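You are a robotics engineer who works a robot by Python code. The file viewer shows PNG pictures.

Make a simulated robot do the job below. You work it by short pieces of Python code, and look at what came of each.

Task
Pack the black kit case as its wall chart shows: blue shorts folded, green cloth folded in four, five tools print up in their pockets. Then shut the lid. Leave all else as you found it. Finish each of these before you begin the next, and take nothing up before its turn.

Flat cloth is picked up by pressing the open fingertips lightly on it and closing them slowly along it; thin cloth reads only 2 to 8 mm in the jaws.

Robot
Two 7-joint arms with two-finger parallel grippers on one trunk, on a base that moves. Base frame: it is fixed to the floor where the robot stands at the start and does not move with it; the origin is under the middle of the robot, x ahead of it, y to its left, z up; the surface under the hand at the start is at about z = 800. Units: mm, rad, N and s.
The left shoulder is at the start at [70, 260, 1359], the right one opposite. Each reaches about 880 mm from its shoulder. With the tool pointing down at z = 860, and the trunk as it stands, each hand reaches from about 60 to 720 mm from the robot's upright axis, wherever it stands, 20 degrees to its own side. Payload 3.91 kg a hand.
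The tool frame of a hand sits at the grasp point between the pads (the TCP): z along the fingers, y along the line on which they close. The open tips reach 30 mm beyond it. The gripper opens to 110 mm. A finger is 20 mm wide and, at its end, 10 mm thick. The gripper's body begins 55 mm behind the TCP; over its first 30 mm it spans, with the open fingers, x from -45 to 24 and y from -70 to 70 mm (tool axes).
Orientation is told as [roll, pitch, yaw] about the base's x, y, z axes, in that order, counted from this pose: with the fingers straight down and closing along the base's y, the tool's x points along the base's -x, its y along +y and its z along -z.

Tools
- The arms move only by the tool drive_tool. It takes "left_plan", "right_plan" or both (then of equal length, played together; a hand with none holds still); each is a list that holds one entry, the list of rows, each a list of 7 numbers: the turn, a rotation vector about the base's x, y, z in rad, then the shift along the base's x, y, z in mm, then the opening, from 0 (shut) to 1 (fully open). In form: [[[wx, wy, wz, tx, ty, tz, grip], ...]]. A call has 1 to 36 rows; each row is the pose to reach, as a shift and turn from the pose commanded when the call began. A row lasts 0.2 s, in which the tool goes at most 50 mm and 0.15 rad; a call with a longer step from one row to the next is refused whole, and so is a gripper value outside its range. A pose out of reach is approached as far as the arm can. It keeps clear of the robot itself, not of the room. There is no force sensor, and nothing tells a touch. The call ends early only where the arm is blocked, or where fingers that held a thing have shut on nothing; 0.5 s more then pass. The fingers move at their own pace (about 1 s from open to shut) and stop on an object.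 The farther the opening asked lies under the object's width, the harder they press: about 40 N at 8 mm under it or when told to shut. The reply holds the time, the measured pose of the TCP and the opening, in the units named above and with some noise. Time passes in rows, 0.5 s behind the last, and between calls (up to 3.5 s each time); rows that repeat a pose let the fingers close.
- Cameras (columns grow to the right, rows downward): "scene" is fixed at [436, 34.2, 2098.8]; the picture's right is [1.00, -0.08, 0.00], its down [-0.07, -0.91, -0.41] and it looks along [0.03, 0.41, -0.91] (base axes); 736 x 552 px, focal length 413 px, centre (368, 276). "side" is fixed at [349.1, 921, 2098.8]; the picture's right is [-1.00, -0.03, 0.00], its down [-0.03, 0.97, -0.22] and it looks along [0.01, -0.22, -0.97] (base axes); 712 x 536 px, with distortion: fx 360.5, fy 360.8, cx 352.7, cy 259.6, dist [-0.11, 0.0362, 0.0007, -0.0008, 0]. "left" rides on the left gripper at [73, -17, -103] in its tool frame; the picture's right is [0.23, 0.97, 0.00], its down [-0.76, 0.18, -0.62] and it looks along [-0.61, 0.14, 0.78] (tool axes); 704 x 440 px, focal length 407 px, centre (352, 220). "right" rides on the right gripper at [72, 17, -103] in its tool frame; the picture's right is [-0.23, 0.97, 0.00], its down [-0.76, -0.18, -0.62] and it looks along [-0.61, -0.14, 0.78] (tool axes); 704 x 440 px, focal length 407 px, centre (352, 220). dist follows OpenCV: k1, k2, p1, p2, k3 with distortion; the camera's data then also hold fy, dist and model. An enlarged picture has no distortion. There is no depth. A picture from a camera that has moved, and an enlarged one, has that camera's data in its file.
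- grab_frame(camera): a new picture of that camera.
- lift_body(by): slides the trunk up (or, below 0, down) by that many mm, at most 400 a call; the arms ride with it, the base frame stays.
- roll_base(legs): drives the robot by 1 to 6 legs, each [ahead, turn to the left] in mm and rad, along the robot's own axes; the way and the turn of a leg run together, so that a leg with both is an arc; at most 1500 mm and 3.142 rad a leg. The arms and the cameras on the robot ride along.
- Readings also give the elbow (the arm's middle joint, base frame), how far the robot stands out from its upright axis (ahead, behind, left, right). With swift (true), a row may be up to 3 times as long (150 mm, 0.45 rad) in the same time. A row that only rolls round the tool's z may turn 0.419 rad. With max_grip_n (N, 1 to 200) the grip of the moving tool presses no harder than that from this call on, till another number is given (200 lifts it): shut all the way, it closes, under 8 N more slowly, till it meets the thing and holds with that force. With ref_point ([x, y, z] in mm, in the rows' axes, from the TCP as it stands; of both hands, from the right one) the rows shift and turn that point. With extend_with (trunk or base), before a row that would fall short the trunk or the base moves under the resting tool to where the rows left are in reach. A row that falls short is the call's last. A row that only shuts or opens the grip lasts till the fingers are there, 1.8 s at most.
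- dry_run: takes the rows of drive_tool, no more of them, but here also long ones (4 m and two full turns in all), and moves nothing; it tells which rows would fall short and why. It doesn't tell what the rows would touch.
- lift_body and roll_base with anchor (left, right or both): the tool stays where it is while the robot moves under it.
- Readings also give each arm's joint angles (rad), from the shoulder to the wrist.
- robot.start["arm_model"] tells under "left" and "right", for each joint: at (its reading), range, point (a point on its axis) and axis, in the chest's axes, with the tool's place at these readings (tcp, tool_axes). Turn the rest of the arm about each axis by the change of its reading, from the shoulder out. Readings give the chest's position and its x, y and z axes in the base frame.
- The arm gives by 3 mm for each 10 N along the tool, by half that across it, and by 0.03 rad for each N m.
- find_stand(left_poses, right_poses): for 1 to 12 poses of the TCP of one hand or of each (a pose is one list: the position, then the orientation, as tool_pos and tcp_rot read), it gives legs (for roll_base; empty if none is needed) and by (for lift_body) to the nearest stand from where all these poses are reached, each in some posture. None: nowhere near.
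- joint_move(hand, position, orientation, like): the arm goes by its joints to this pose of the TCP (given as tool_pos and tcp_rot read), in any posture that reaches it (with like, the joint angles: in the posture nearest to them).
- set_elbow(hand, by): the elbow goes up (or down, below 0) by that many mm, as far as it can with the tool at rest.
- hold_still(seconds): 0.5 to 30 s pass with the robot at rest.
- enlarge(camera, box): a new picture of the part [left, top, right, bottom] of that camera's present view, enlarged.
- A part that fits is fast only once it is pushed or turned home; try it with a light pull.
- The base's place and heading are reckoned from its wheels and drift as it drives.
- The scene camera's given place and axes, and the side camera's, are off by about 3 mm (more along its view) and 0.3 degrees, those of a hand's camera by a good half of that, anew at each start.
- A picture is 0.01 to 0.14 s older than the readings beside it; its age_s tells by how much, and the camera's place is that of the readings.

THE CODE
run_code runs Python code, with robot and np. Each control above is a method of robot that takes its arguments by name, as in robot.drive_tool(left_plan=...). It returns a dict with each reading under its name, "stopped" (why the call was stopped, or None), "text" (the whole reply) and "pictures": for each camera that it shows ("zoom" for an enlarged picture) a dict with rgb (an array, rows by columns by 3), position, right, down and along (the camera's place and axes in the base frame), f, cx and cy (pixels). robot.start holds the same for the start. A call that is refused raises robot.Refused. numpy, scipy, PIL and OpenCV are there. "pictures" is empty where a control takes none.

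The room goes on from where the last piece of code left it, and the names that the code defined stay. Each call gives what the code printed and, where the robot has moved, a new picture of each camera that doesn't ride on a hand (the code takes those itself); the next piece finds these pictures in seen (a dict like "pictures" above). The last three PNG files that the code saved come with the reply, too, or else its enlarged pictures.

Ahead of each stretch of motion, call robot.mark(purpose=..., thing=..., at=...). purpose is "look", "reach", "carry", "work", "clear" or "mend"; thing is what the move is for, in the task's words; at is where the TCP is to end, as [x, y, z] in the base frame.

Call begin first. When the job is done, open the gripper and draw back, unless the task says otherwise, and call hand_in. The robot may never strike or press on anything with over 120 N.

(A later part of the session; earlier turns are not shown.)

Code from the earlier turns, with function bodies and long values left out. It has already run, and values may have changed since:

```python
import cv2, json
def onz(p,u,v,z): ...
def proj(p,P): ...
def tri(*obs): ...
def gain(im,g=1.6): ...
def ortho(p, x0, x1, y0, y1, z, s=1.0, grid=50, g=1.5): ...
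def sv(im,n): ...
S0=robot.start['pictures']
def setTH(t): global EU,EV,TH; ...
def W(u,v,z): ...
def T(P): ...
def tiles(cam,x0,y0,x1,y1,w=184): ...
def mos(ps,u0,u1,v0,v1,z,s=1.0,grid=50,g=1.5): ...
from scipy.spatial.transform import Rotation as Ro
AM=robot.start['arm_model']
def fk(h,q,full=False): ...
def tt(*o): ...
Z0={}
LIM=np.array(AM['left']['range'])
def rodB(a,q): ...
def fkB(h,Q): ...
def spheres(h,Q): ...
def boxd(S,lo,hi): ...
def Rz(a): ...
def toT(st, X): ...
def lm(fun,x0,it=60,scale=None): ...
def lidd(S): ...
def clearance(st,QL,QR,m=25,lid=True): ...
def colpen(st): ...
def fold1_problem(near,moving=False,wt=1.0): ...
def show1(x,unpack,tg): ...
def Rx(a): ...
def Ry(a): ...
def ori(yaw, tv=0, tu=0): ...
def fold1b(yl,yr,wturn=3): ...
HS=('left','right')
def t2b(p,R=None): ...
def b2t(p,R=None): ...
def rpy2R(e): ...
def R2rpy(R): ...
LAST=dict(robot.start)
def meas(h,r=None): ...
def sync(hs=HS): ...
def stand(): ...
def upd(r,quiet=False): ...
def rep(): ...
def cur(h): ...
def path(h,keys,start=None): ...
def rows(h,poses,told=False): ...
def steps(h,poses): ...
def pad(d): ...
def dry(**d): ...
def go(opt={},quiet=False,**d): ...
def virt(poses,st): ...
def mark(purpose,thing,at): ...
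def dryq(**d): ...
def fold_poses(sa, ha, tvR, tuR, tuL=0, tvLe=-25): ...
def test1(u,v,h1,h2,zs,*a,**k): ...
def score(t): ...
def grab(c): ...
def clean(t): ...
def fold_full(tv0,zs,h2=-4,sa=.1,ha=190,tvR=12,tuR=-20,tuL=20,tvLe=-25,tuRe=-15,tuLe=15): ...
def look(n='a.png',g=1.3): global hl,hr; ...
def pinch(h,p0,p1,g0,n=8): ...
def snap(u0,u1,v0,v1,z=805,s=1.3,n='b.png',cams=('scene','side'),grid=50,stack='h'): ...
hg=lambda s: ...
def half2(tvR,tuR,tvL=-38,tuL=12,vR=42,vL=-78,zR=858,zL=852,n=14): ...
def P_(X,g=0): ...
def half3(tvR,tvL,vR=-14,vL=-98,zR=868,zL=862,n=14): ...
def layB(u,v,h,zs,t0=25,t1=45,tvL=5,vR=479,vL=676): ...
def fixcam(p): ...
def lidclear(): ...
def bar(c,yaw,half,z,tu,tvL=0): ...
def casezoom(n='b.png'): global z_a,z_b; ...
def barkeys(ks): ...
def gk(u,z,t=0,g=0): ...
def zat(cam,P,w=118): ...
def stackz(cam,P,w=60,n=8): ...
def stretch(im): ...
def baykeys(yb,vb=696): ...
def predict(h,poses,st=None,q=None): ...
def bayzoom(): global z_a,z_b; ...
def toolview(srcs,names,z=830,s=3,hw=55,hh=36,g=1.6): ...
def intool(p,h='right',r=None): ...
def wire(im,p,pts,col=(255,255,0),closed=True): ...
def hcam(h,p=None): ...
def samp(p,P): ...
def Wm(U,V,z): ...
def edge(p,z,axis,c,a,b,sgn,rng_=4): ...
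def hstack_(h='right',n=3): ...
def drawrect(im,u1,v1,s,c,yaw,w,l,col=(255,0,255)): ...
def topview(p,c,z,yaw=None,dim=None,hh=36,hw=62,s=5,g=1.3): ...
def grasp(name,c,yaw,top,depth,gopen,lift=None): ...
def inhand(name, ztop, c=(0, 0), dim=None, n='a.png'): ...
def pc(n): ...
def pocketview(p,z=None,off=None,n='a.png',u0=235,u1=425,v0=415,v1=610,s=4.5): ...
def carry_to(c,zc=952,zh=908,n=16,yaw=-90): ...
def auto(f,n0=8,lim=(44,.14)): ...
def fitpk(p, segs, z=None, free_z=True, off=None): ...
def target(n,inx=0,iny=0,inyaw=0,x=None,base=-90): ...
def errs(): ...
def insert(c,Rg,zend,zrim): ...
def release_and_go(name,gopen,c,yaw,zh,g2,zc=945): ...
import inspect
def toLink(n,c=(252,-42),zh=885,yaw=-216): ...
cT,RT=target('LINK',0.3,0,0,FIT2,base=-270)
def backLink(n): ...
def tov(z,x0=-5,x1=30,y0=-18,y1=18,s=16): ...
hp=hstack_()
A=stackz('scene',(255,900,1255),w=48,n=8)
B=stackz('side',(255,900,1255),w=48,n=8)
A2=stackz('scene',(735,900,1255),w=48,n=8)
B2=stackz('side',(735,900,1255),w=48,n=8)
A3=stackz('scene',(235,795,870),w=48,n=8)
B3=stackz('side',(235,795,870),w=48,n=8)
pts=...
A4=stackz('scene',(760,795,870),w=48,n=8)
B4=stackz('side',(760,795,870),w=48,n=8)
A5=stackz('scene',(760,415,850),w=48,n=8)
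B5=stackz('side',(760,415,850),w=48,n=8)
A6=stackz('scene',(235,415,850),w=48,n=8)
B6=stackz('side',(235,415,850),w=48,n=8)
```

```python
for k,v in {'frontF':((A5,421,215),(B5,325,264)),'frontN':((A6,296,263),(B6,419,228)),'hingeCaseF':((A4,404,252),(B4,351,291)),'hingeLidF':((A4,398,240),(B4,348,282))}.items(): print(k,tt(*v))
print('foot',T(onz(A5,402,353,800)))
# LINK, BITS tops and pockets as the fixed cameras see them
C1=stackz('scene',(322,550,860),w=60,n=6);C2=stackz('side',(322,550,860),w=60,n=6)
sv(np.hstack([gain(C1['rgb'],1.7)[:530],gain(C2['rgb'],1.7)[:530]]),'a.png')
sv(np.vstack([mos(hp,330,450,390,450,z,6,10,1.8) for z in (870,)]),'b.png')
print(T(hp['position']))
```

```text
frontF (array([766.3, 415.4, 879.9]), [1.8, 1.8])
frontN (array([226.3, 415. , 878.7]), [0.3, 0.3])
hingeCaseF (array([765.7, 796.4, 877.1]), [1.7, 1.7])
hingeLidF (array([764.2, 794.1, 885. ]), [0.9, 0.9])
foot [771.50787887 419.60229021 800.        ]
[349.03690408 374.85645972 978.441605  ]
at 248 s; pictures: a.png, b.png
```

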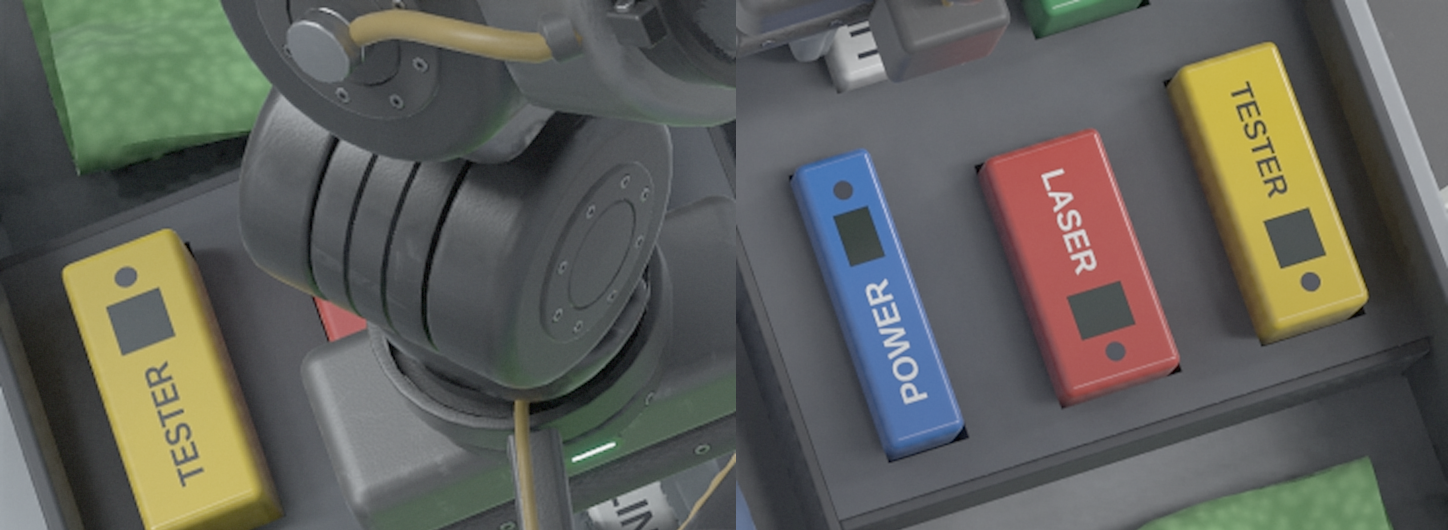

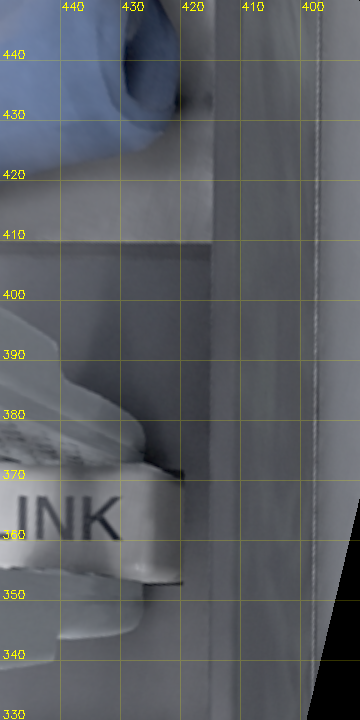

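```python
import time
HV,HZ,RW,NL=793.,870.5,381.,11.5
def er(t): t=np.radians(t);return np.array([0,-np.cos(t),np.sin(t)])
def en(t): t=np.radians(t);return np.array([0,np.sin(t),np.cos(t)])
eu=np.array([1.,0,0])
def lidpose(t,u,b,al=0,cl=4,sg=-1,back=0,dn=0):
    # fingertips astride the lip; b: turn toward +u in the lid's plane; al: the hand lags the lid by al degrees
    ta=t+al;b=np.radians(b);z=-np.cos(b)*er(ta)+np.sin(b)*eu;y=sg*en(ta);x=np.cross(y,z)
    tip=np.array([u,HV,HZ])+er(t)*(RW+cl+10*abs(np.sin(b))+18*abs(np.sin(np.radians(al))))+en(t)*(NL+dn)
    return tip-(30+back)*z,np.stack([x,y,z],1)
def arc(u,b0,b1,a0=0,a1=0,sg=-1,n=18,g=12):
    return [(*lidpose(105*(1-s),u,b0+(b1-b0)*s,a0+(a1-a0)*s,sg=sg),g) for s in np.linspace(0,1,n)]
def trial(st,u,b0,b1,a0=0,a1=0,sg=-1,n=15):
    Ls=[(*lidpose(105,u,b0,a0,sg=sg,back=60),40)]+arc(u,b0,b1,a0,a1,sg,n)
    Ls=virt(Ls,st)
    pr,Rr=cur('right');Rp=[(pr+[0,0,80],Rr,40),(np.array([440,120,1010.]),ori(-240),40)]
    return clean(dryq(left=Ls,right=Rp))
s=stand();t0=time.time()
for u,b0,b1 in((280,45,45),(280,45,80),(400,45,55),(500,45,55),(280,20,20)):
    print(u,b0,b1,trial(s,u,b0,b1)[:420]);print()
print(time.time()-t0)
```

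```text
280 45 45 left hand would fall short: row 6, 7, 8, 9, 10, 11, 12, 13, 14, 15, 16 (row 6: joint 4 at its end (1 is at the shoulder); short by 26.0 mm and 0.07 rad; no clear posture reaches the last pose from here; it does with the base -450.0 mm ahead and 0.0 to the left and the trunk moved by -300.0; it does with the tool turned by [0.0, 0.0, -0.524] rad about the base axes)
right hand would fall short: row 2, 3, 4, 5, 6, 7, 8

280 45 80 left hand would fall short: row 6, 7, 8, 9, 10, 11, 12, 13, 14, 15, 16 (row 6: joint 4 at its end (1 is at the shoulder); short by 33.0 mm and 0.087 rad; another posture of the arm reaches the last pose)
right hand would fall short: row 2, 3, 4, 5, 6, 7, 8, 9, 10, 11, 12, 13, 14, 15, 16 (row 2: joint 3, 4 at its end (1 is at the shoulder); short by 74.0 mm and 0.105 rad; the last pose is in reach with the trunk moved

400 45 55 left hand would fall short: row 9, 10, 11, 12, 13, 14, 15, 16 (row 9: the arm would meet the robot's body; short by 36.0 mm and 0.087 rad; no clear posture reaches the last pose from here; it does with the tool turned by [0.0, 0.0, -0.524] rad about the base axes)
right hand would fall short: row 2, 3, 4, 5, 6, 7, 8, 9, 10, 11, 12, 13, 14, 15, 16 (row 2: joint 3, 4 at its end (1 is at the shoulder); short by 74.0 mm 

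500 45 55 left hand would fall short: row 10, 11, 12, 13, 14, 15, 16 (row 10: joint 2, 5 at its end (1 is at the shoulder); short by 29.0 mm and 0.07 rad; no clear posture reaches the last pose from here)
right hand would fall short: row 2, 3, 4, 5, 6, 7, 8, 9, 10, 11, 12, 13, 14, 15, 16 (row 2: joint 3, 4 at its end (1 is at the shoulder); short by 74.0 mm and 0.105 rad; the last pose is in reach with the trunk moved by -500.

280 20 20 left hand would fall short: row 8, 9, 10, 11, 12, 13, 14, 15, 16 (row 8: joint 3, 4 at its end (1 is at the shoulder); short by 46.0 mm and 0.122 rad; no clear posture reaches the last pose from here)
right hand would fall short: row 2, 3, 4, 5, 6, 7, 8, 9, 10, 11, 12, 13, 14, 15, 16 (row 2: joint 3, 4 at its end (1 is at the shoulder); short by 74.0 mm and 0.105 rad; the last pose is in reach with the trunk moved by

2.9576268196105957
at 248 s; pictures: scene, side
```

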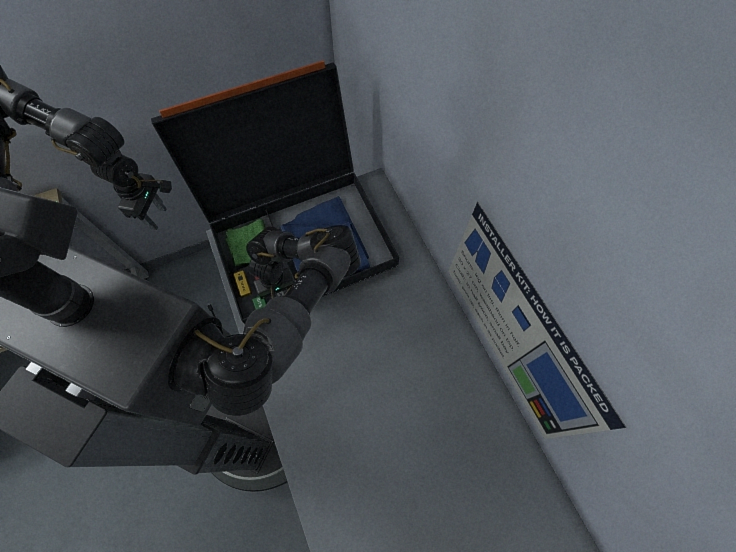

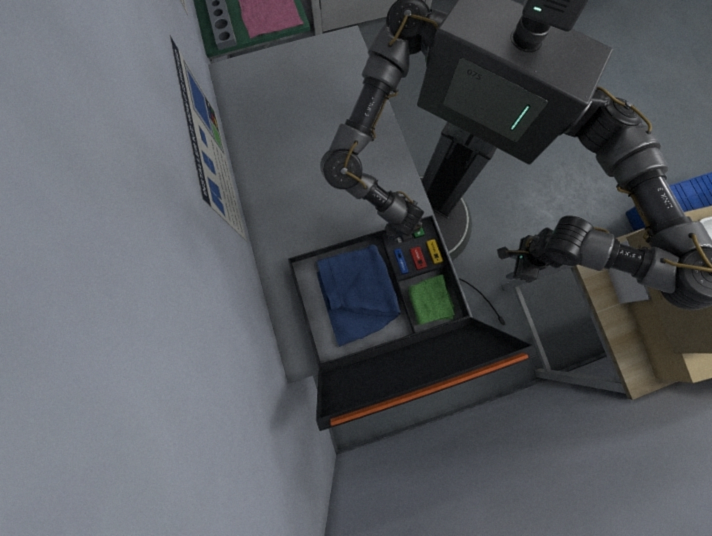

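```python
import types
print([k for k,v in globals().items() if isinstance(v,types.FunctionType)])
for h in HS:
    print(h,{k:np.round(v,2).tolist() for k,v in AM[h].items() if k in('at','point','axis','tcp','tool_axes')})
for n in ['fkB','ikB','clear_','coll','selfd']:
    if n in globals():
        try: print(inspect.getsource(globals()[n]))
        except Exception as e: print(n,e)
print({k:v for k,v in LAST.items() if k!='text'})
```

```text
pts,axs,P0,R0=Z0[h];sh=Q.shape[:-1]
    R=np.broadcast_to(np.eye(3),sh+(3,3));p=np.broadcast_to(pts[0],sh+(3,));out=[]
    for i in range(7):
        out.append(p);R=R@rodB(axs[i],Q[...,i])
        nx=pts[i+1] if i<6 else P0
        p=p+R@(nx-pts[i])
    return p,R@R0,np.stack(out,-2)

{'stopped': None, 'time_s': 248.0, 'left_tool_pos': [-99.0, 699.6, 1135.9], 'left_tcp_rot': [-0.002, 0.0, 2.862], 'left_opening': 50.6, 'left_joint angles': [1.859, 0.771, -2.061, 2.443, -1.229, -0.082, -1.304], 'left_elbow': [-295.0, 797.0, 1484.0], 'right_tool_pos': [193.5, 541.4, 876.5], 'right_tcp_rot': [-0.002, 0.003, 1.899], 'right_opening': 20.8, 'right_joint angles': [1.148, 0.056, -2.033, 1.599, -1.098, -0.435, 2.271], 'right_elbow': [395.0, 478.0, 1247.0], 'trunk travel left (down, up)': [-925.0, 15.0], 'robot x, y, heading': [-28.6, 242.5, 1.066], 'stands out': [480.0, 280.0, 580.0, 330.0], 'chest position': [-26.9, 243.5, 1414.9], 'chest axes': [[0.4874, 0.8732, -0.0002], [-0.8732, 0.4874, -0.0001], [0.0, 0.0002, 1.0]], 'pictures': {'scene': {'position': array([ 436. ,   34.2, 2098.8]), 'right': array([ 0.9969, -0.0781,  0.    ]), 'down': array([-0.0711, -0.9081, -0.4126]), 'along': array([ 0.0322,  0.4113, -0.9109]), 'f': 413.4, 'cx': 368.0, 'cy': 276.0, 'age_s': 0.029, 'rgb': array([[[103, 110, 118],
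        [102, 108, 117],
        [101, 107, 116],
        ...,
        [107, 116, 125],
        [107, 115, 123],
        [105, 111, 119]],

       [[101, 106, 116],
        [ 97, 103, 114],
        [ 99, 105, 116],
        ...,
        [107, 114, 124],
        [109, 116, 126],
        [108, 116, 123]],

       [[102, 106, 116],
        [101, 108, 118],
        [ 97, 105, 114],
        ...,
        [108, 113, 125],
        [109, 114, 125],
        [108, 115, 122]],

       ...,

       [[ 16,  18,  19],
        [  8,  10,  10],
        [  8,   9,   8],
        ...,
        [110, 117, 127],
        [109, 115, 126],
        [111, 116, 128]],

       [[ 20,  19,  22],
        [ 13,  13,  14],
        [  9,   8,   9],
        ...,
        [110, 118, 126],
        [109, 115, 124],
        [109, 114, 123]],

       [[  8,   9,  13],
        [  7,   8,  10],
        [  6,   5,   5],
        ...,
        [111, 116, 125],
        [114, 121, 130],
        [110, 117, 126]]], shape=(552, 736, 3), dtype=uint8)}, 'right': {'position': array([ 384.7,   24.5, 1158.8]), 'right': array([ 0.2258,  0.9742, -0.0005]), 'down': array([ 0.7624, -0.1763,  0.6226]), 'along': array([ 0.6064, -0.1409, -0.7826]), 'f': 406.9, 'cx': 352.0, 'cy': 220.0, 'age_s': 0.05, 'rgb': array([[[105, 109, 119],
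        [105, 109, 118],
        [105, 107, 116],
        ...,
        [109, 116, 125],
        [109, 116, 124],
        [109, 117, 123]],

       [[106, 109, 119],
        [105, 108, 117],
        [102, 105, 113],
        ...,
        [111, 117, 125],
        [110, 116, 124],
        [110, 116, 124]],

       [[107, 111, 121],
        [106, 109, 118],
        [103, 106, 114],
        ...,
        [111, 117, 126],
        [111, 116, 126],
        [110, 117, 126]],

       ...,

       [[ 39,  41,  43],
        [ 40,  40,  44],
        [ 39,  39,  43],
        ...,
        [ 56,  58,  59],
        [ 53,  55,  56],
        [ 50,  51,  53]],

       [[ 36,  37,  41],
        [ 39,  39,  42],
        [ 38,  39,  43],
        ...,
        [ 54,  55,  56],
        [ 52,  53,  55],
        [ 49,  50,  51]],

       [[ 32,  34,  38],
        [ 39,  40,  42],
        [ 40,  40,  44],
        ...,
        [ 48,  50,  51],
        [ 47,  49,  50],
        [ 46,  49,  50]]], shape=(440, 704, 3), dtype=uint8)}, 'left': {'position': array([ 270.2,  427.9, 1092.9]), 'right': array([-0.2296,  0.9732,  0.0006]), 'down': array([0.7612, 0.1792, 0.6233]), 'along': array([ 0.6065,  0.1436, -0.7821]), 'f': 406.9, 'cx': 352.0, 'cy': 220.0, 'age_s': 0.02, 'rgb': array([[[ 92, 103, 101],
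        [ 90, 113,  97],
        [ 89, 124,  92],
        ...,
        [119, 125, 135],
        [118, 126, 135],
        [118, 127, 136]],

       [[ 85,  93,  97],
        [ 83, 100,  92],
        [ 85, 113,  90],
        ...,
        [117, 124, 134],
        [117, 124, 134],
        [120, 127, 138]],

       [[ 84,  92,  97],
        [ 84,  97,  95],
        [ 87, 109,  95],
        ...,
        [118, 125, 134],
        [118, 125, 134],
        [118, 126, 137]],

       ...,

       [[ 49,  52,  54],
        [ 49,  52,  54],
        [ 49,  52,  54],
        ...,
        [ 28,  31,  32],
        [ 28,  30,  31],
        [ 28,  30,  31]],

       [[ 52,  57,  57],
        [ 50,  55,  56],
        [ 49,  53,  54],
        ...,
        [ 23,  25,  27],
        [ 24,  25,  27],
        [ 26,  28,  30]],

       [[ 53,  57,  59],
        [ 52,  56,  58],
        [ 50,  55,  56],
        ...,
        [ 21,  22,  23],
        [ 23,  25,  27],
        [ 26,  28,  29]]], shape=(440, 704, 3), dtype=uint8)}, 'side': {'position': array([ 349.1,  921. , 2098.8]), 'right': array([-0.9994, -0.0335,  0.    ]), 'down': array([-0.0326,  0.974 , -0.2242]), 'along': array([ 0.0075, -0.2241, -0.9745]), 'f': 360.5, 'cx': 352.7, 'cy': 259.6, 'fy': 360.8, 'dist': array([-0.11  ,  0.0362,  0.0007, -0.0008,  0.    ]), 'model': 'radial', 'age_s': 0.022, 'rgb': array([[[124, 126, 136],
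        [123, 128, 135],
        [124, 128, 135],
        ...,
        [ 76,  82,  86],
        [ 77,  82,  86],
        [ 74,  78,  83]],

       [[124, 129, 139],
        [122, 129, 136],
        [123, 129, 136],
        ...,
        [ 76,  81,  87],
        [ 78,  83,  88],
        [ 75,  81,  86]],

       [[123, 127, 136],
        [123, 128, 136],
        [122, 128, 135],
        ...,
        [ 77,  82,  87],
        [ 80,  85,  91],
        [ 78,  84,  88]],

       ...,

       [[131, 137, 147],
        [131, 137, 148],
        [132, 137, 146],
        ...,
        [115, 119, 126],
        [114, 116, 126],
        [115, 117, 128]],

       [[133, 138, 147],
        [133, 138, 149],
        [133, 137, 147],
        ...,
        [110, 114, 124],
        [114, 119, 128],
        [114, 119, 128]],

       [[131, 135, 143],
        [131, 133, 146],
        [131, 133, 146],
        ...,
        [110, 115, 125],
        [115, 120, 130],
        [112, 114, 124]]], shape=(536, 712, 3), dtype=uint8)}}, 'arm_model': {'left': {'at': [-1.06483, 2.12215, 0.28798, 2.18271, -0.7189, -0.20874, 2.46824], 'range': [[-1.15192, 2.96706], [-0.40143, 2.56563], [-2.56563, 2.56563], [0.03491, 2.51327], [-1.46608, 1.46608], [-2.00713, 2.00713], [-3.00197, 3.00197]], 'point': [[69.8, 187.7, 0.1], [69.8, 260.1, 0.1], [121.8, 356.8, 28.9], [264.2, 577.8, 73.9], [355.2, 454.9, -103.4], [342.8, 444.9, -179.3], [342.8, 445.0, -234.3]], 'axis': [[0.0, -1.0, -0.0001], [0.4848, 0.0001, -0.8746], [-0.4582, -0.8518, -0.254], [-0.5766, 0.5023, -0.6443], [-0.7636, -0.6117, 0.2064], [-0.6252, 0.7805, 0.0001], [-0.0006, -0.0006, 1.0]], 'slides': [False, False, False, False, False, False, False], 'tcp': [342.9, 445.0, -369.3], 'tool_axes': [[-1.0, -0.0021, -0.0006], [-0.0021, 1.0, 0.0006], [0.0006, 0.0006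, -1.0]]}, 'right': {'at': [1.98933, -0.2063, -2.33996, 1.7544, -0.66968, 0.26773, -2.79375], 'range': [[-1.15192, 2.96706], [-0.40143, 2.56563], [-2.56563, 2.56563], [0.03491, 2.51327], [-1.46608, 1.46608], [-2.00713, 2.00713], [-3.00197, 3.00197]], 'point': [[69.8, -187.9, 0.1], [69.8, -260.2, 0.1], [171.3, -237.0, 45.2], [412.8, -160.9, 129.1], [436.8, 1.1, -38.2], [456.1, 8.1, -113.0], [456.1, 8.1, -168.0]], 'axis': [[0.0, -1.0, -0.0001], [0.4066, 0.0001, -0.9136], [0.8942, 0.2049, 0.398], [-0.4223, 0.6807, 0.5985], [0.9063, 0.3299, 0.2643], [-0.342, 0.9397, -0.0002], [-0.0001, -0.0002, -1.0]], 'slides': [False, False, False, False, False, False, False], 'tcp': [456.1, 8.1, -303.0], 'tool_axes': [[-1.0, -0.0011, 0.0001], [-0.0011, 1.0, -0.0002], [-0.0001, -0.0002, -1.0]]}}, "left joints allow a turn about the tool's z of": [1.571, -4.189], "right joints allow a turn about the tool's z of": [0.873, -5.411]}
at 248 s; pictures: none, as the robot has not moved
```

```python
for px in((337,452),(440,415),(530,381)): print('wall foot',T(onz(S0['side'],*px,0)).round())
print('wall foot scene',T(onz(S0['scene'],170,258,0)).round())
def fkA(h,Q):
    pts,axs,P0,R0=Z0[h];sh=Q.shape[:-1]
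    R=np.broadcast_to(np.eye(3),sh+(3,3));p=np.broadcast_to(pts[0],sh+(3,));out=[];ax=[]
    for i in range(7):
        out.append(p);ax.append(R@axs[i]);R=R@rodB(axs[i],Q[...,i])
        nx=pts[i+1] if i<6 else P0
        p=p+R@(nx-pts[i])
    return p,R@R0,np.stack(out,-2),np.stack(ax,-2)
def ikstep(h,Q,P,R,it=6,ns=.15):
    for k in range(it):
        p,Rt,J,ax=fkA(h,Q);e=np.c_[(P-p)/300,Ro.from_matrix(R@np.swapaxes(Rt,-1,-2)).as_rotvec()]
        Jm=np.swapaxes(np.concatenate([np.cross(ax,p[:,None]-J)/300,ax],-1),1,2)
        m=np.minimum(Q-LIM[:,0],LIM[:,1]-Q);w=np.clip(m/.3,.1,1)
        Jw=Jm*w[:,None];A_=Jw@np.swapaxes(Jw,1,2)+1e-3*np.eye(6)
        g=ns*(np.exp(-(Q-LIM[:,0])/.25)-np.exp(-(LIM[:,1]-Q)/.25))*(k<it-2)
        e2=e-(Jm@g[...,None])[...,0]
        dq=g+w*(np.swapaxes(Jw,1,2)@np.linalg.solve(A_,e2[...,None]))[...,0]
        dq*=np.minimum(1,.4/np.abs(dq).max(1,keepdims=True).clip(1e-9))
        Q=np.clip(Q+dq,LIM[:,0],LIM[:,1])
    p,Rt,J,ax=fkA(h,Q);err=np.linalg.norm(P-p,axis=1)+300*np.linalg.norm(Ro.from_matrix(R@np.swapaxes(Rt,-1,-2)).as_rotvec(),axis=1)
    return Q,err
def lidbox(ST,t):
    d=ST-np.array([0,HV,HZ]);return boxd(np.stack([ST[...,0],d@er(t),d@en(t)],-1),[224,0,0],[764,381,30])
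def evalC(X,h='left',n=12):
    # X: su,sv,heading,z,u,b0,b1,a0,a1,sg
    N=len(X);st=np.c_[X[:,:2],np.radians(X[:,2]),X[:,3]];M=np.swapaxes(Rz(st[:,2]),1,2);o=np.c_[st[:,:2],st[:,3]]
    Q=np.tile(np.array(LAST[h+'_joint angles'],float),(N,1));mar=np.full(N,9.);E=np.zeros(N);body=np.full(N,999.);env=np.full(N,999.);Qs=[]
    for i,s_ in enumerate(np.linspace(0,1,n)):
        t=105*(1-s_);L=[lidpose(t,x[4],x[5]+(x[6]-x[5])*s_,x[7]+(x[8]-x[7])*s_,sg=x[9]) for x in X]
        P=(M@(np.array([l[0] for l in L])-o)[...,None])[...,0];R=M@np.array([l[1] for l in L])
        Q,err=ikstep(h,Q,P,R,30 if i==0 else 7);E=np.maximum(E,err);Qs.append(Q)
        mar=np.minimum(mar,np.minimum(Q-LIM[:,0],LIM[:,1]-Q).min(1))
        _,_,S,r=spheres(h,Q);ST=toT(st,S)
        body=np.minimum(body,(boxd(S[:,3:],[-200,-180,-430],[130,180,100])-r[3:]).min(1))
        d=np.minimum(boxd(ST,[195,-600,0],[893,830,800]),np.minimum(893-ST[...,0],VW-ST[...,1]))
        d=np.minimum(d,np.minimum(lidbox(ST,t),boxd(ST,[224,412,800],[764,793,870])))-r
        env=np.minimum(env,np.minimum(d[:,:8].min(1),d[:,11]+10))
    return E,mar,body,env,np.array(Qs)
VW=1100
rng=np.random.default_rng(0);N=3000
X=np.c_[rng.uniform(-150,90,N),rng.uniform(100,250,N),rng.uniform(-10,60,N),rng.uniform(1200,1425,N),rng.uniform(275,600,N),rng.uniform(0,60,N),rng.uniform(0,80,N),rng.uniform(-10,0,N),rng.uniform(0,10,N),np.full(N,-1)]
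X[:1500,:2]=stand()[:2]
t0=time.time();E,mar,body,env,Qs=evalC(X);print(time.time()-t0)
ok=(E<3)&(body>0)&(env>0);print(ok.sum(),(E<3).sum())
sc=np.where(ok,np.minimum(np.minimum(mar*200,body),env*2),-9)
for i in np.argsort(-sc)[:25]: print(X[i].round(),round(mar[i],2),round(body[i]),round(env[i]))
```

```text
wall foot [ 892. 1296.    0.]
wall foot [ 289. 1284.    0.]
wall foot [-270. 1279.    0.]
wall foot scene [-180. 1315.    0.]
2.329066038131714
0 0
[  56.  240.   35. 1310.  434.   12.   34.   -0.    2.   -1.] 0.0 30 -82
[  56.  240.   48. 1334.  454.   15.   65.   -7.    0.   -1.] 0.0 35 -58
[  56.  240.   -5. 1414.  383.   50.   61.   -3.    3.   -1.] 0.0 182 2
[  56.  240.    1. 1354.  493.   40.    3.   -9.    7.   -1.] 0.0 171 88
[  56.  240.   54. 1202.  448.   10.   61.   -3.    2.   -1.] 0.0 187 45
[  56.  240.   55. 1368.  534.   43.   15.   -8.    6.   -1.] 0.0 30 -62
[  56.  240.   16. 1324.  276.   47.   62.   -8.    6.   -1.] 0.0 -87 78
[  56.  240.   33. 1325.  585.   28.   46.   -9.    1.   -1.] 0.0 113 -50
[  56.  240.   -6. 1263.  577.   13.   64.   -5.    4.   -1.] 0.0 125 66
[  56.  240.   31. 1265.  326.   23.   36.   -7.    9.   -1.] 0.0 -11 -40
[  56.  240.   -1. 1344.  303.   56.   39.   -0.    1.   -1.] 0.0 -81 -22
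[  56.  240.   24. 1373.  458.   15.    8.   -4.    9.   -1.] 0.0 65 -62
[  56.  240.   -7. 1297.  448.   47.   32.   -6.    0.   -1.] 0.0 145 64
[  56.  240.   43. 1308.  577.   33.   45.   -8.    3.   -1.] 0.0 111 -55
[  56.  240.   17. 1348.  527.   56.   14.  -10.    1.   -1.] 0.0 84 -24
[  56.  240.   55. 1283.  421.   57.   18.   -2.    4.   -1.] 0.0 64 -59
[  56.  240.   -4. 1313.  387.   59.    0.   -7.    5.   -1.] 0.0 128 77
[  56.  240.   55. 1266.  455.   43.   38.   -3.    6.   -1.] 0.0 78 -76
[  56.  240.   -8. 1219.  532.   28.    4.   -0.    6.   -1.] 0.0 197 56
[  56.  240.   53. 1228.  334.   40.   27.   -4.    3.   -1.] 0.0 -26 111
[  56.  240.   35. 1408.  389.   15.   41.   -3.    7.   -1.] 0.0 -3 -26
[  56.  240.   32. 1378.  404.   20.   16.   -2.    3.   -1.] 0.0 15 -48
[  56.  240.    4. 1374.  561.   52.   46.   -8.    5.   -1.] 0.0 86 38
[  56.  240.   54. 1410.  477.   10.   74.   -7.    8.   -1.] 0.0 43 -49
[  56.  240.   -6. 1358.  398.   51.   68.   -2.    9.   -1.] 0.0 184 27
at 248 s; pictures: none, as the robot has not moved
```

```python
VW=1280
i=np.argsort(E)[:8]
for k in i: print(X[k].round(),E[k].round(1),round(body[k]),round(env[k]))
print(Qs[:,i[0]].round(2))
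print(np.percentile(E,[1,10,50]))
```

```text
[ -52.  189.   -8. 1390.  524.   49.   79.   -3.    2.   -1.] 10.0 157 6
[ -44.  193.   17. 1361.  574.   37.   64.   -7.    8.   -1.] 15.6 171 43
[  -3.  205.   24. 1334.  577.   45.   69.   -9.    9.   -1.] 35.9 175 44
[ -44.  214.   29. 1250.  559.   59.   50.   -5.    6.   -1.] 36.6 164 36
[ -83.  108.   -7. 1425.  562.   59.   16.   -3.    8.   -1.] 56.8 136 76
[ -82.  169.   28. 1248.  490.   52.   67.   -7.    8.   -1.] 61.0 211 32
[   7.  176.   24. 1310.  581.   49.   69.   -3.    5.   -1.] 61.9 193 35
[-124.  206.    7. 1353.  510.   52.   37.   -1.    5.   -1.] 67.3 111 49
[[ 2.06  1.65 -1.74  1.15 -1.08  0.28 -1.77]
 [ 2.05  1.76 -1.7   1.6  -1.   -0.02 -1.59]
 [ 2.    1.77 -1.7   1.93 -0.95 -0.29 -1.46]
 [ 1.93  1.71 -1.73  2.18 -0.92 -0.59 -1.36]
 [ 1.83  1.55 -1.79  2.35 -0.96 -0.93 -1.21]
 [ 2.16  1.05 -2.52  2.43 -1.2  -1.3  -0.5 ]
 [ 1.35  1.18 -1.79  2.4  -0.52 -1.64 -1.59]
 [ 1.24  0.95 -1.83  2.3  -0.69 -1.88 -1.47]
 [ 1.44  0.61 -2.43  2.13 -0.28 -1.99 -1.5 ]
 [ 1.3   0.45 -2.48  1.92 -0.28 -2.01 -1.53]
 [ 1.14  0.34 -2.45  1.66 -0.43 -2.01 -1.49]
 [ 0.96  0.22 -2.43  1.31 -0.73 -1.94 -1.31]]
[103.65322794 235.25277093 503.69208358]
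at 248 s; pictures: none, as the robot has not moved
```

```python
def lidposeB(t,u,b,al,sg,cl=4):
    ta=np.radians(t+al);b=np.radians(b);Z=np.zeros_like(ta)
    era=np.stack([Z,-np.cos(ta),np.sin(ta)],-1);ena=np.stack([Z,np.sin(ta),np.cos(ta)],-1)
    z=-np.cos(b)[:,None]*era+np.sin(b)[:,None]*eu;y=sg*ena;x=np.cross(y,z)
    tip=np.c_[u,Z+HV,Z+HZ]+er(t)*(RW+cl+10*np.abs(np.sin(b))+18*np.abs(np.sin(np.radians(al))*np.cos(b)))[:,None]+en(t)*NL
    return tip-30*z,np.stack([x,y,z],-1)
GB=np.array([[x,y,z] for x in(-45,-10,24) for y in(-70,-35,0,35,70) for z in(-55,-85)],float)
def evalD(X,h='left',sg=-1,n=15,q0=None):
    # X: su,sv,heading,z,u,b0,bm,b1,a0,a1
    N=len(X);st=np.c_[X[:,:2],np.radians(X[:,2]),X[:,3]];M=np.swapaxes(Rz(st[:,2]),1,2);o=np.c_[st[:,:2],st[:,3]]
    Q=np.tile(np.array(LAST[h+'_joint angles'] if q0 is None else q0,float),(N,1));mar=np.full(N,9.);E=np.zeros(N);body=np.full(N,999.);env=np.full(N,999.);gb=np.full(N,999.);Qs=[]
    for i,s_ in enumerate(np.linspace(0,1,n)):
        t=105*(1-s_);b=X[:,5]*2*(s_-.5)*(s_-1)+X[:,6]*4*s_*(1-s_)+X[:,7]*2*s_*(s_-.5)
        Pt,Rt=lidposeB(t,X[:,4],b,X[:,8]+(X[:,9]-X[:,8])*s_,sg)
        P=(M@(Pt-o)[...,None])[...,0];R=M@Rt
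        Q,err=ikstep(h,Q,P,R,30 if i==0 else 8,ns=.06);E=np.maximum(E,err);Qs.append(Q)
        mar=np.minimum(mar,np.minimum(Q-LIM[:,0],LIM[:,1]-Q).min(1))
        _,_,S,r=spheres(h,Q);ST=toT(st,S)
        body=np.minimum(body,(boxd(S[:,3:],[-200,-180,-430],[130,180,100])-r[3:]).min(1))
        f=lambda ST:np.minimum(np.minimum(boxd(ST,[195,-600,0],[893,830,800]),np.minimum(893-ST[...,0],VW-ST[...,1])),np.minimum(lidbox(ST,t),boxd(ST,[224,412,800],[764,793,870])))
        d=f(ST)-r;env=np.minimum(env,np.minimum(d[:,:9].min(1),d[:,11]))
        gb=np.minimum(gb,f(Pt[:,None]+GB@np.swapaxes(Rt,1,2)).min(1))
    return E,mar,body,env,gb,np.array(Qs)
def cem(lo,hi,h='left',sg=-1,its=9,N=600,wm=.03,q0=None,seed=0):
    rng=np.random.default_rng(seed);lo=np.array(lo,float);hi=np.array(hi,float);X=rng.uniform(lo,hi,(N*2,len(lo)));s=stand()
    for it in range(its):
        E,mar,body,env,gb,Qs=evalD(X,h,sg,q0=q0)
        sc=np.minimum.reduce([mar*150,body*.7,env*1.2,gb*2.5,np.full(len(X),45.)])-np.maximum(E-1.5,0)*.7-wm*(np.linalg.norm(X[:,:2]-s[:2],axis=1)+3*np.abs(X[:,2]-np.degrees(s[2]))+.5*np.abs(X[:,3]-s[3]))-.3*np.abs(X[:,8:]).sum(1)
        k=np.argsort(-sc);el=X[k[:40]];best=(X[k[0]].round(),round(sc[k[0]],1),'E',E[k[0]].round(1),'mar',mar[k[0]].round(2),'body',body[k[0]].round(),'env',env[k[0]].round(),'gb',gb[k[0]].round());bq=Qs[:,k[0]]
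        X=np.vstack([el[:5],np.clip(rng.multivariate_normal(el.mean(0),np.cov(el.T)*1.3+np.diag(((hi-lo)*.01)**2),N),lo,hi)])
    return best,bq
np.set_printoptions(suppress=True,linewidth=160)
t0=time.time()
for nm,lo,hi in(('end',[-400,0,-20,1150,275,0,20,20,-10,-10],[90,250,70,1425,290,95,95,95,10,10]),('mid',[-200,0,-20,1150,350,0,0,0,-12,-12],[90,250,70,1425,650,65,65,65,12,12])):
    b,bq=cem(lo,hi);print(nm,b);print(bq[::2].round(2))
print(time.time()-t0)
```

```text
end (array([-340.,  135.,   11., 1360.,  279.,   66.,   67.,   49.,   -1.,    8.]), np.float64(26.4), 'E', np.float64(0.0), 'mar', np.float64(0.32), 'body', np.float64(182.0), 'env', np.float64(57.0), 'gb', np.float64(18.0))
[[ 1.67  1.05 -1.8   0.76 -0.32  0.6  -1.41]
 [ 1.74  1.2  -1.78  1.41 -0.33  0.02 -1.5 ]
 [ 1.73  1.17 -1.79  1.77 -0.32 -0.43 -1.6 ]
 [ 1.65  1.02 -1.83  1.97 -0.29 -0.87 -1.71]
 [ 1.55  0.77 -1.92  2.   -0.18 -1.26 -1.88]
 [ 1.45  0.47 -2.08  1.86 -0.1  -1.55 -1.96]
 [ 1.24  0.22 -2.12  1.52 -0.17 -1.68 -1.99]
 [ 0.98 -0.07 -2.21  0.88 -0.2  -1.62 -2.03]]
mid (array([ -46.,  122.,   10., 1416.,  545.,   49.,   60.,   47.,   -0.,   10.]), np.float64(31.8), 'E', np.float64(0.0), 'mar', np.float64(0.3), 'body', np.float64(152.0), 'env', np.float64(46.0), 'gb', np.float64(17.0))
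[[ 1.69  0.89 -2.18  0.36 -0.39  1.   -1.35]
 [ 1.83  1.23 -1.89  1.35 -0.56  0.11 -1.5 ]
 [ 1.78  1.23 -1.88  1.79 -0.5  -0.41 -1.49]
 [ 1.67  1.06 -1.91  2.01 -0.46 -0.9  -1.52]
 [ 1.5   0.8  -1.93  2.03 -0.46 -1.32 -1.57]
 [ 1.3   0.52 -1.97  1.85 -0.49 -1.61 -1.62]
 [ 1.12  0.24 -2.05  1.46 -0.49 -1.71 -1.66]
 [ 0.87 -0.1  -2.22  0.69 -0.42 -1.54 -1.73]]
7.194824934005737
at 248 s; pictures: none, as the robot has not moved
```

```python
s=stand();rng=np.random.default_rng(1)
def legst(a,ph):
    ph=np.radians(ph);d=a*np.sinc(ph/2/np.pi);return np.c_[s[0]+d*np.cos(s[2]+ph/2),s[1]+d*np.sin(s[2]+ph/2),np.degrees(s[2]+ph),np.zeros_like(a)+s[3]]
lo=np.array([-300,-50,350,0,0,0,-6,0.]);hi=np.array([0,0,680,55,58,55,6,8.]);Y=rng.uniform(lo,hi,(1500,8))
for it in range(12):
    X=np.c_[legst(Y[:,0],Y[:,1]),Y[:,2:]];E,mar,body,env,gb,Qs=evalD(X)
    sc=np.minimum.reduce([mar*150,body*.7,env*1.0,gb*2.5,np.full(len(X),45.)])-np.maximum(E-1.5,0)*.7-.02*(np.abs(Y[:,0])+3*np.abs(Y[:,1]))-.3*np.abs(Y[:,6:]).sum(1)-.05*Y[:,3:6].sum(1)
    k=np.argsort(-sc);el=Y[k[:40]];bY,bX,bq=Y[k[0]],X[k[0]],Qs[:,k[0]];inf=(E[k[0]],mar[k[0]],body[k[0]],env[k[0]],gb[k[0]])
    Y=np.vstack([el[:5],np.clip(rng.multivariate_normal(el.mean(0),np.cov(el.T)*1.3+np.diag(((hi-lo)*.01)**2),700),lo,hi)])
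print(bY.round(1),bX.round(),np.round(inf,2));print(bq[::2].round(2))
for px,z in(((655,190),0),((655,190),300),((712,175),300),((575,245),850)): print(px,z,T(onz(S0['side'],*px,z)).round())
```

```text
[-290.2  -37.5  412.3   51.6   58.    48.3   -0.5    7.4] [-206.  129.    4. 1415.  412.   52.   58.   48.   -1.    7.] [  0.     0.26 145.05  48.71  15.52]
[[ 1.71  1.03 -2.04  0.46 -0.51  0.88 -1.49]
 [ 1.79  1.32 -1.81  1.36 -0.6   0.07 -1.54]
 [ 1.76  1.3  -1.82  1.79 -0.57 -0.44 -1.5 ]
 [ 1.66  1.12 -1.86  2.   -0.59 -0.92 -1.46]
 [ 1.4   0.82 -1.69  1.99 -0.99 -1.34 -1.23]
 [ 1.11  0.55 -1.56  1.76 -1.11 -1.68 -1.32]
 [ 1.05  0.26 -1.85  1.34 -0.98 -1.74 -1.34]
 [ 0.85 -0.13 -2.25  0.51 -0.63 -1.45 -1.53]]
(655, 190) 0 [-1602.   440.     0.]
(655, 190) 300 [-1282.   485.   300.]
(712, 175) 300 [-1681.   502.   300.]
(575, 245) 850 [-264.  674.  850.]
at 248 s; pictures: none, as the robot has not moved
```

```python
def bfun(s_,b): return b[0]*2*(s_-.5)*(s_-1)+b[1]*4*s_*(1-s_)+b[2]*2*s_*(s_-.5)
def arc2(u,b,a,ts,g=12): return [(*lidpose(t,u,bfun(np.clip(1-t/105,0,1),b),a[0]+(a[1]-a[0])*np.clip(1-t/105,0,1)),g) for t in ts]
def chest2t(p,st): return Rz(st[2])@np.array(p,float)+np.array([st[0],st[1],st[3]])
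pr,Rr=cur('right')
RP=[(pr+[0,0,70],Rr,32),(np.array([420,300,985.]),ori(-250),32),(np.array([500,160,1010.]),ori(-215),32)]
print(clean(dryq(right=RP)))
def trial2(st,u,b,a,show=True):
    st=np.array([st[0],st[1],np.radians(st[2]),st[3]])
    Ls=[(*lidpose(105,u,b[0],a[0],back=60),40)]*3+arc2(u,b,a,np.r_[np.linspace(105,0,22),-1.5])
    return clean(dryq(left=virt(Ls,st),right=RP))[:300]
for st,u,b,a in(((-206,129,4,1415),412,(52,58,48),(0,7)),((-46,122,10,1415),545,(49,60,47),(0,8)),((-160,150,6,1415),420,(52,58,52),(0,7)),((-120,165,10,1415),440,(50,58,54),(0,7)),((-20,150,10,1415),520,(49,58,52),(0,8)),((-20,150,0,1415),480,(45,55,45),(0,8)),((56,240,0,1415),520,(40,55,55),(0,8)),((0,190,0,1415),500,(40,55,50),(0,8))):
    print(st,u,b,a,trial2(st,u,b,a))
    E,mar,body,env,gb,Qs=evalD(np.array([[*st,u,*b,*a]],float));print('   ',np.round([E,mar,body,env,gb],2).ravel(),Qs[[0,-1],0,3].round(2))
```

```text
every row is in reach
(-206, 129, 4, 1415) 412 (52, 58, 48) (0, 7) every row is in reach
    [  0.     0.25 144.16  47.87  15.38] [0.48 0.5 ]
(-46, 122, 10, 1415) 545 (49, 60, 47) (0, 8) every row is in reach
    [  0.     0.27 145.1   45.6   16.17] [0.36 0.62]
(-160, 150, 6, 1415) 420 (52, 58, 52) (0, 7) left hand would fall short: row 16, 17, 18, 19, 20, 21, 22, 23, 24, 25, 26 (row 16: joint 3, 5 at its end (1 is at the shoulder); short by 8.0 mm and 0.017 rad; another posture of the arm reaches the last pose)
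    [203.61   0.   132.19  46.41  14.58] [0.87 0.53]
(-120, 165, 10, 1415) 440 (50, 58, 54) (0, 7) left hand would fall short: row 16, 17, 18, 19, 20, 21, 22, 23, 24, 25, 26 (row 16: joint 3, 5 at its end (1 is at the shoulder); short by 17.0 mm and 0.035 rad; another posture of the arm reaches the last pose)
    [220.3    0.   128.67  45.67  14.17] [0.95 0.6 ]
(-20, 150, 10, 1415) 520 (49, 58, 52) (0, 8) left hand would fall short: row 16, 17, 18, 19, 20, 21, 22, 23, 24, 25, 26 (row 16: joint 3, 5 at its end (1 is at the shoulder); short by 29.0 mm and 0.07 rad; the last pose is in reach with the trunk moved by -50.0 mm)
    [269.33   0.   123.43  48.75  15.03] [0.92 0.59]
(-20, 150, 0, 1415) 480 (45, 55, 45) (0, 8) left hand would fall short: row 14, 15, 16, 17, 18, 19, 20, 21, 22, 23, 24, 25, 26 (row 14: joint 3, 4 at its end (1 is at the shoulder); short by 18.0 mm and 0.035 rad; another posture of the arm reaches the last pose)
    [377.89   0.    88.95  44.28  16.62] [1.02 0.46]
(56, 240, 0, 1415) 520 (40, 55, 55) (0, 8) left hand would fall short: row 10, 11, 12, 13, 14, 15, 16, 17, 18, 19, 20, 21, 22, 23, 24, 25, 26 (row 10: joint 4 at its end (1 is at the shoulder); short by 12.0 mm and 0.035 rad; no clear posture reaches the last pose from here; it does with the base -200.0 mm ahead and 0.0 to the left and the t
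    [366.48   0.    58.71  28.72  14.34] [1.53 0.34]
(0, 190, 0, 1415) 500 (40, 55, 50) (0, 8) left hand would fall short: row 13, 14, 15, 16, 17, 18, 19, 20, 21, 22, 23, 24, 25, 26 (row 13: joint 3, 4 at its end (1 is at the shoulder); short by 23.0 mm and 0.052 rad; another posture of the arm reaches the last pose)
    [349.76   0.    87.75  39.82  15.49] [1.18 0.52]
at 248 s; pictures: scene, side
```

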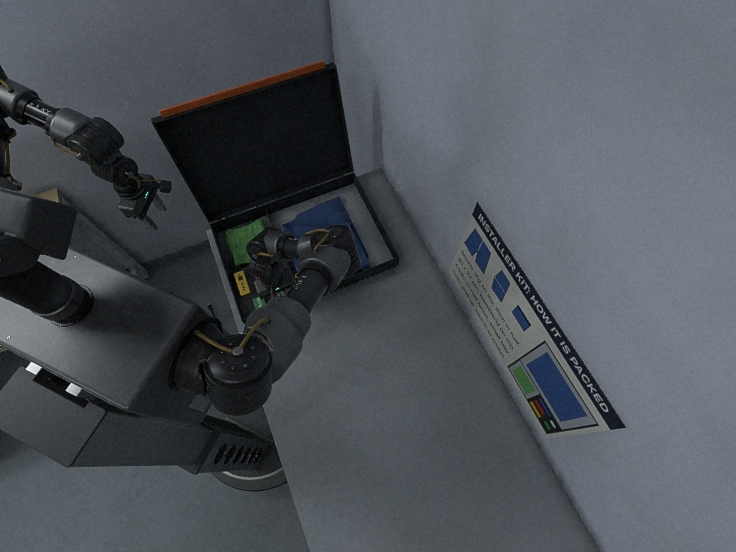

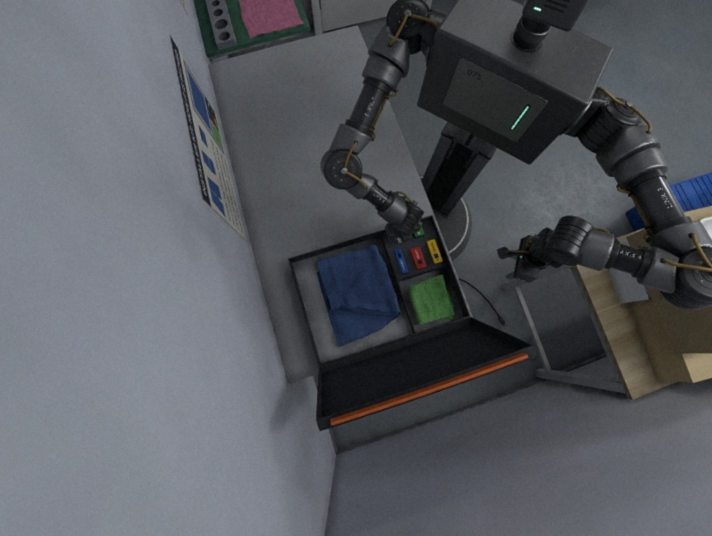

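```python
def search(lo,hi,wm=.01,seed=1,its=12):
    rng=np.random.default_rng(seed);lo=np.array(lo,float);hi=np.array(hi,float);Y=rng.uniform(lo,hi,(1500,9))
    for it in range(its):
        S_=legst(Y[:,0],Y[:,1]);S_[:,3]=Y[:,8];X=np.c_[S_,Y[:,2:8]];E,mar,body,env,gb,Qs=evalD(X)
        sc=np.minimum.reduce([mar*130,Qs[:,:,3].min(0)*65,body*.7,env*1.2,gb*3.5])-np.maximum(E-1.5,0)*.7-wm*(np.abs(Y[:,0])+3*np.abs(Y[:,1]))-.2*np.abs(Y[:,6:8]).sum(1)-.03*Y[:,3:6].sum(1)
        k=np.argsort(-sc);el=Y[k[:40]];bY,bX,bq=Y[k[0]],X[k[0]],Qs[:,k[0]];inf=(E[k[0]],mar[k[0]],body[k[0]],env[k[0]],gb[k[0]])
        Y=np.vstack([el[:5],np.clip(rng.multivariate_normal(el.mean(0),np.cov(el.T)*1.3+np.diag(((hi-lo)*.01)**2),700),lo,hi)])
    print(bY.round(1),bX.round(),np.round(inf,2));print(bq[[0,5,7,9,11,14]].round(2));return bX
b1=search([-330,-50,330,0,0,0,-6,0,1200],[0,0,680,55,58,55,6,8,1425])
b2=search([-450,-50,275,0,0,0,-6,0,1200],[0,0,290,75,75,75,6,8,1425])
b3=search([-330,-50,330,0,0,0,-6,0,1414],[0,0,680,55,58,55,6,8,1415])
```

```text
[-315.5  -38.7  388.9   54.7   58.    50.3   -2.5    7.8 1425. ] [-230.  122.    3. 1425.  389.   55.   58.   50.   -3.    8.] [  0.     0.29 150.07  49.03  15.32]
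[[ 1.68  1.14 -1.98  0.59 -0.43  0.77 -1.49]
 [ 1.73  1.27 -1.9   1.92 -0.49 -0.69 -1.54]
 [ 1.59  1.02 -1.93  2.03 -0.55 -1.15 -1.48]
 [ 1.27  0.75 -1.73  1.92 -0.79 -1.52 -1.44]
 [ 1.14  0.46 -1.87  1.62 -0.76 -1.71 -1.47]
 [ 0.85 -0.07 -2.27  0.59 -0.54 -1.47 -1.58]]
[-407.5  -37.5  290.    72.1   59.8   49.9   -2.9    7.8 1416.1] [-312.   83.    4. 1416.  290.   72.   60.   50.   -3.    8.] [  0.     0.29 181.59  53.33  15.38]
[[ 1.42  1.2  -1.93  0.58  0.26  0.73 -1.11]
 [ 1.86  1.35 -2.11  1.9  -0.24 -0.58 -1.71]
 [ 1.68  1.12 -2.1   2.05 -0.22 -1.07 -1.75]
 [ 1.47  0.82 -2.11  1.99 -0.17 -1.46 -1.82]
 [ 1.26  0.53 -2.14  1.73 -0.21 -1.68 -1.82]
 [ 0.9   0.1  -2.27  0.87 -0.24 -1.6  -1.83]]
[-303.9  -35.9  394.2   55.    58.    48.6   -3.     7.5 1414.4] [-217.  119.    6. 1414.  394.   55.   58.   49.   -3.    8.] [  0.     0.28 148.45  48.82  15.56]
[[ 1.69  1.06 -1.97  0.55 -0.46  0.78 -1.52]
 [ 1.72  1.21 -1.86  1.91 -0.52 -0.68 -1.54]
 [ 1.6   0.97 -1.89  2.02 -0.64 -1.14 -1.44]
 [ 1.21  0.68 -1.57  1.9  -1.06 -1.53 -1.33]
 [ 1.11  0.41 -1.76  1.59 -0.97 -1.73 -1.39]
 [ 0.86 -0.12 -2.27  0.56 -0.62 -1.46 -1.54]]
at 248 s; pictures: none, as the robot has not moved
```

```python
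p0,R0=cur('right')
R=path('right',[(3,p0+[0,0,45],R0,32),(6,(385,405,975),R0),(11,(455,245,1005),ori(-245),40)],start=(p0,R0,32))
print(steps('right',R),clean(dryq(right=R)))
mark('clear','LINK tool',(455,245,1005))
go(right=[(p0,R0,32)],quiet=True);print(LAST['right_opening'])
go(right=R)
C1=stackz('scene',(322,520,860),w=84,n=6);C2=stackz('side',(322,520,860),w=76,n=6)
sv(np.hstack([gain(C1['rgb'],1.5)[:530],gain(C2['rgb'],1.5)[:530]]),'a.png')
```

```text
(np.float64(44.4), np.float64(0.089)) every row is in reach
31.7
left at [ 140.1  695.3 1135.9] err [-0.4 -0.4  0.6] rot err 0.002 open 50.6 q [ 1.86  0.77 -2.06  2.44 -1.23 -0.08 -1.31]
right at [ 455.1  244.2 1005.6] err [ 0.1 -0.8  0.6] rot err 0.002 open 38.6 q [ 1.43  0.65 -2.14  2.4  -1.18 -0.55  1.96]
stand [ 56.  240.5] 41.8 1414.9 t 251.9
at 252 s; pictures: scene, side, a.png
```

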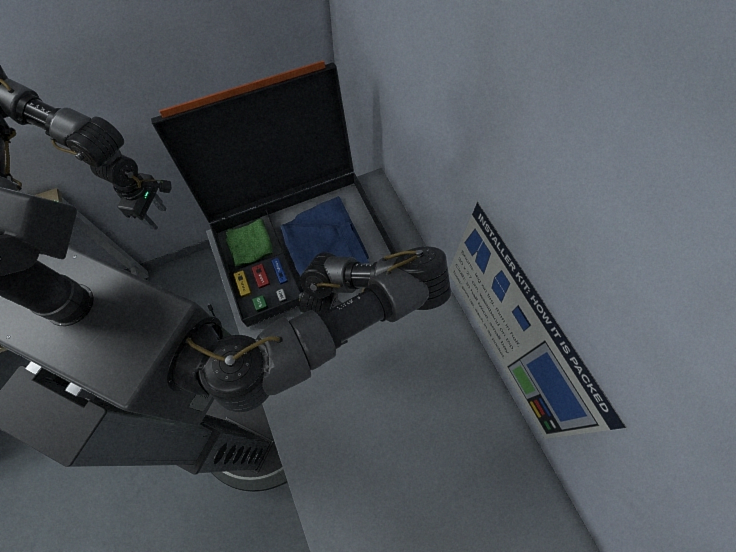

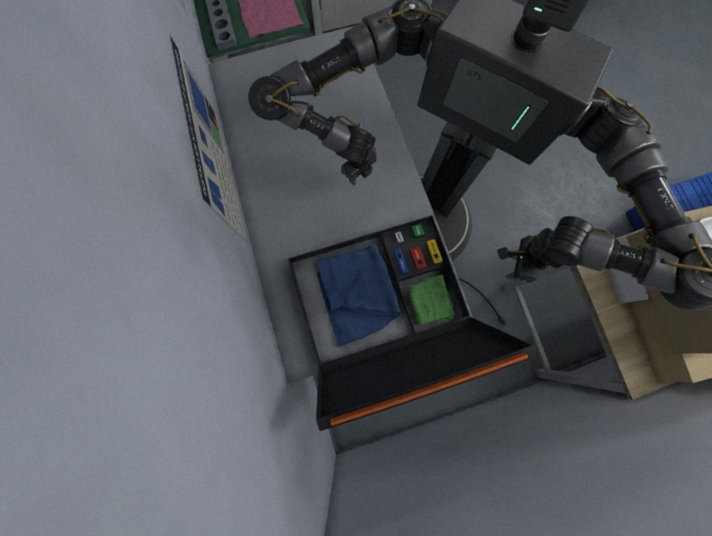

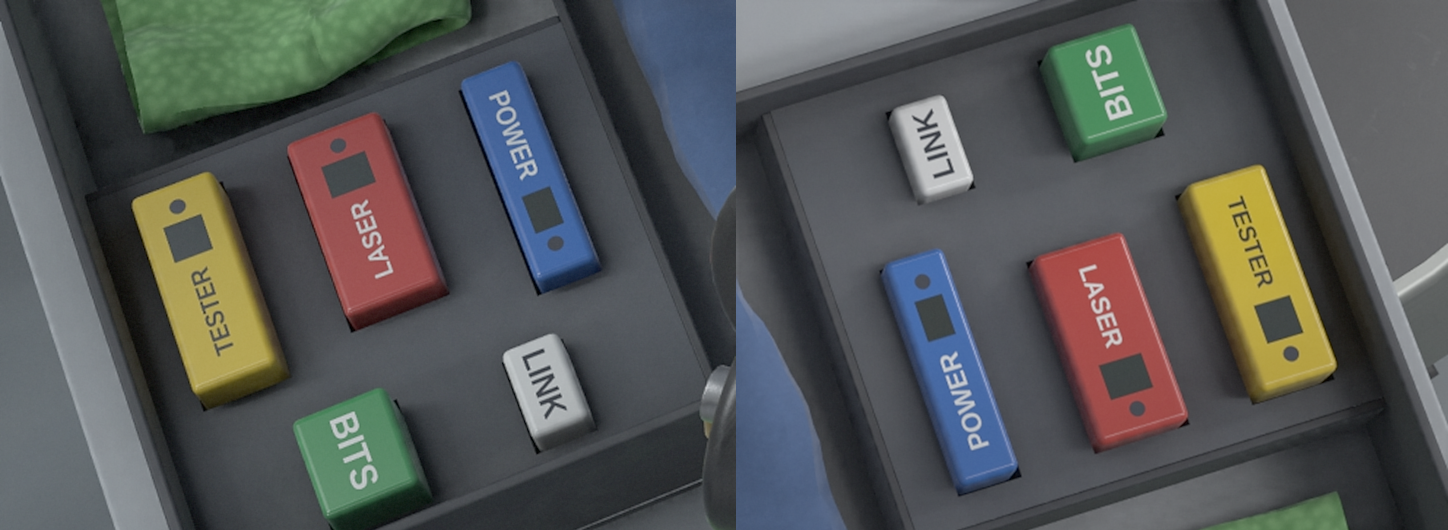

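```python
for k,v in {'TESTERdot':((C1,178,206),(C2,555,354)),'TESTER T':((C1,224,352),(C2,504,199)),'LASERdot':((C1,338,146),(C2,401,408)),'LASER L':((C1,393,276),(C2,344,268)),'POWERdot':((C1,556,243),(C2,186,282)),'POWER P':((C1,490,95),(C2,252,448)),'LINK L':((C1,522,356),(C2,214,174)),'LINK K':((C1,545,415),(C2,196,112))}.items(): print(k,tt(*v))
ch=tiles('scene',445,195,635,440,w=120)
s_=1.9;vs=370-np.arange(int(640*s_))/s_;zs=1560-np.arange(int(480*s_))/s_;Z,V=np.meshgrid(zs,vs,indexing='ij')
P=893*EU+V[...,None]*EV;P[...,2]=Z;acc=np.zeros(Z.shape+(3,));wt=np.zeros(Z.shape)
for p in ch:
    uv=np.nan_to_num(proj(p,P),nan=-10).clip(-1e4,1e4).astype(np.float32);h,w=p['rgb'].shape[:2]
    m=np.clip(np.minimum(np.minimum(uv[...,0],w-1-uv[...,0]),np.minimum(uv[...,1],h-1-uv[...,1])),0,30)
    acc+=cv2.remap(np.ascontiguousarray(p['rgb']),uv[...,0],uv[...,1],cv2.INTER_LINEAR)*m[...,None];wt+=m
sv(gain(acc/np.maximum(wt,1e-6)[...,None],1.3),'a.png')
o=snap(210,780,400,810,z=820,s=1.7,n='b.png')
```

```text
TESTERdot (array([263.6, 573. , 868.5]), [0.3, 0.3])
TESTER T (array([261.5, 509.8, 868.1]), [1.0, 1.0])
LASERdot (array([325.4, 574.9, 864.9]), [0.3, 0.3])
LASER L (array([327.6, 516.4, 863. ]), [0.6, 0.6])
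POWERdot (array([387.5, 503.9, 864.7]), [0.6, 0.6])
POWER P (array([384.6, 572.5, 864.5]), [0.5, 0.5])
LINK L (array([362. , 466.3, 862.9]), [0.2, 0.2])
LINK K (array([361.5, 440.7, 863.7]), [0.6, 0.6])
at 252 s; pictures: a.png, b.png
```

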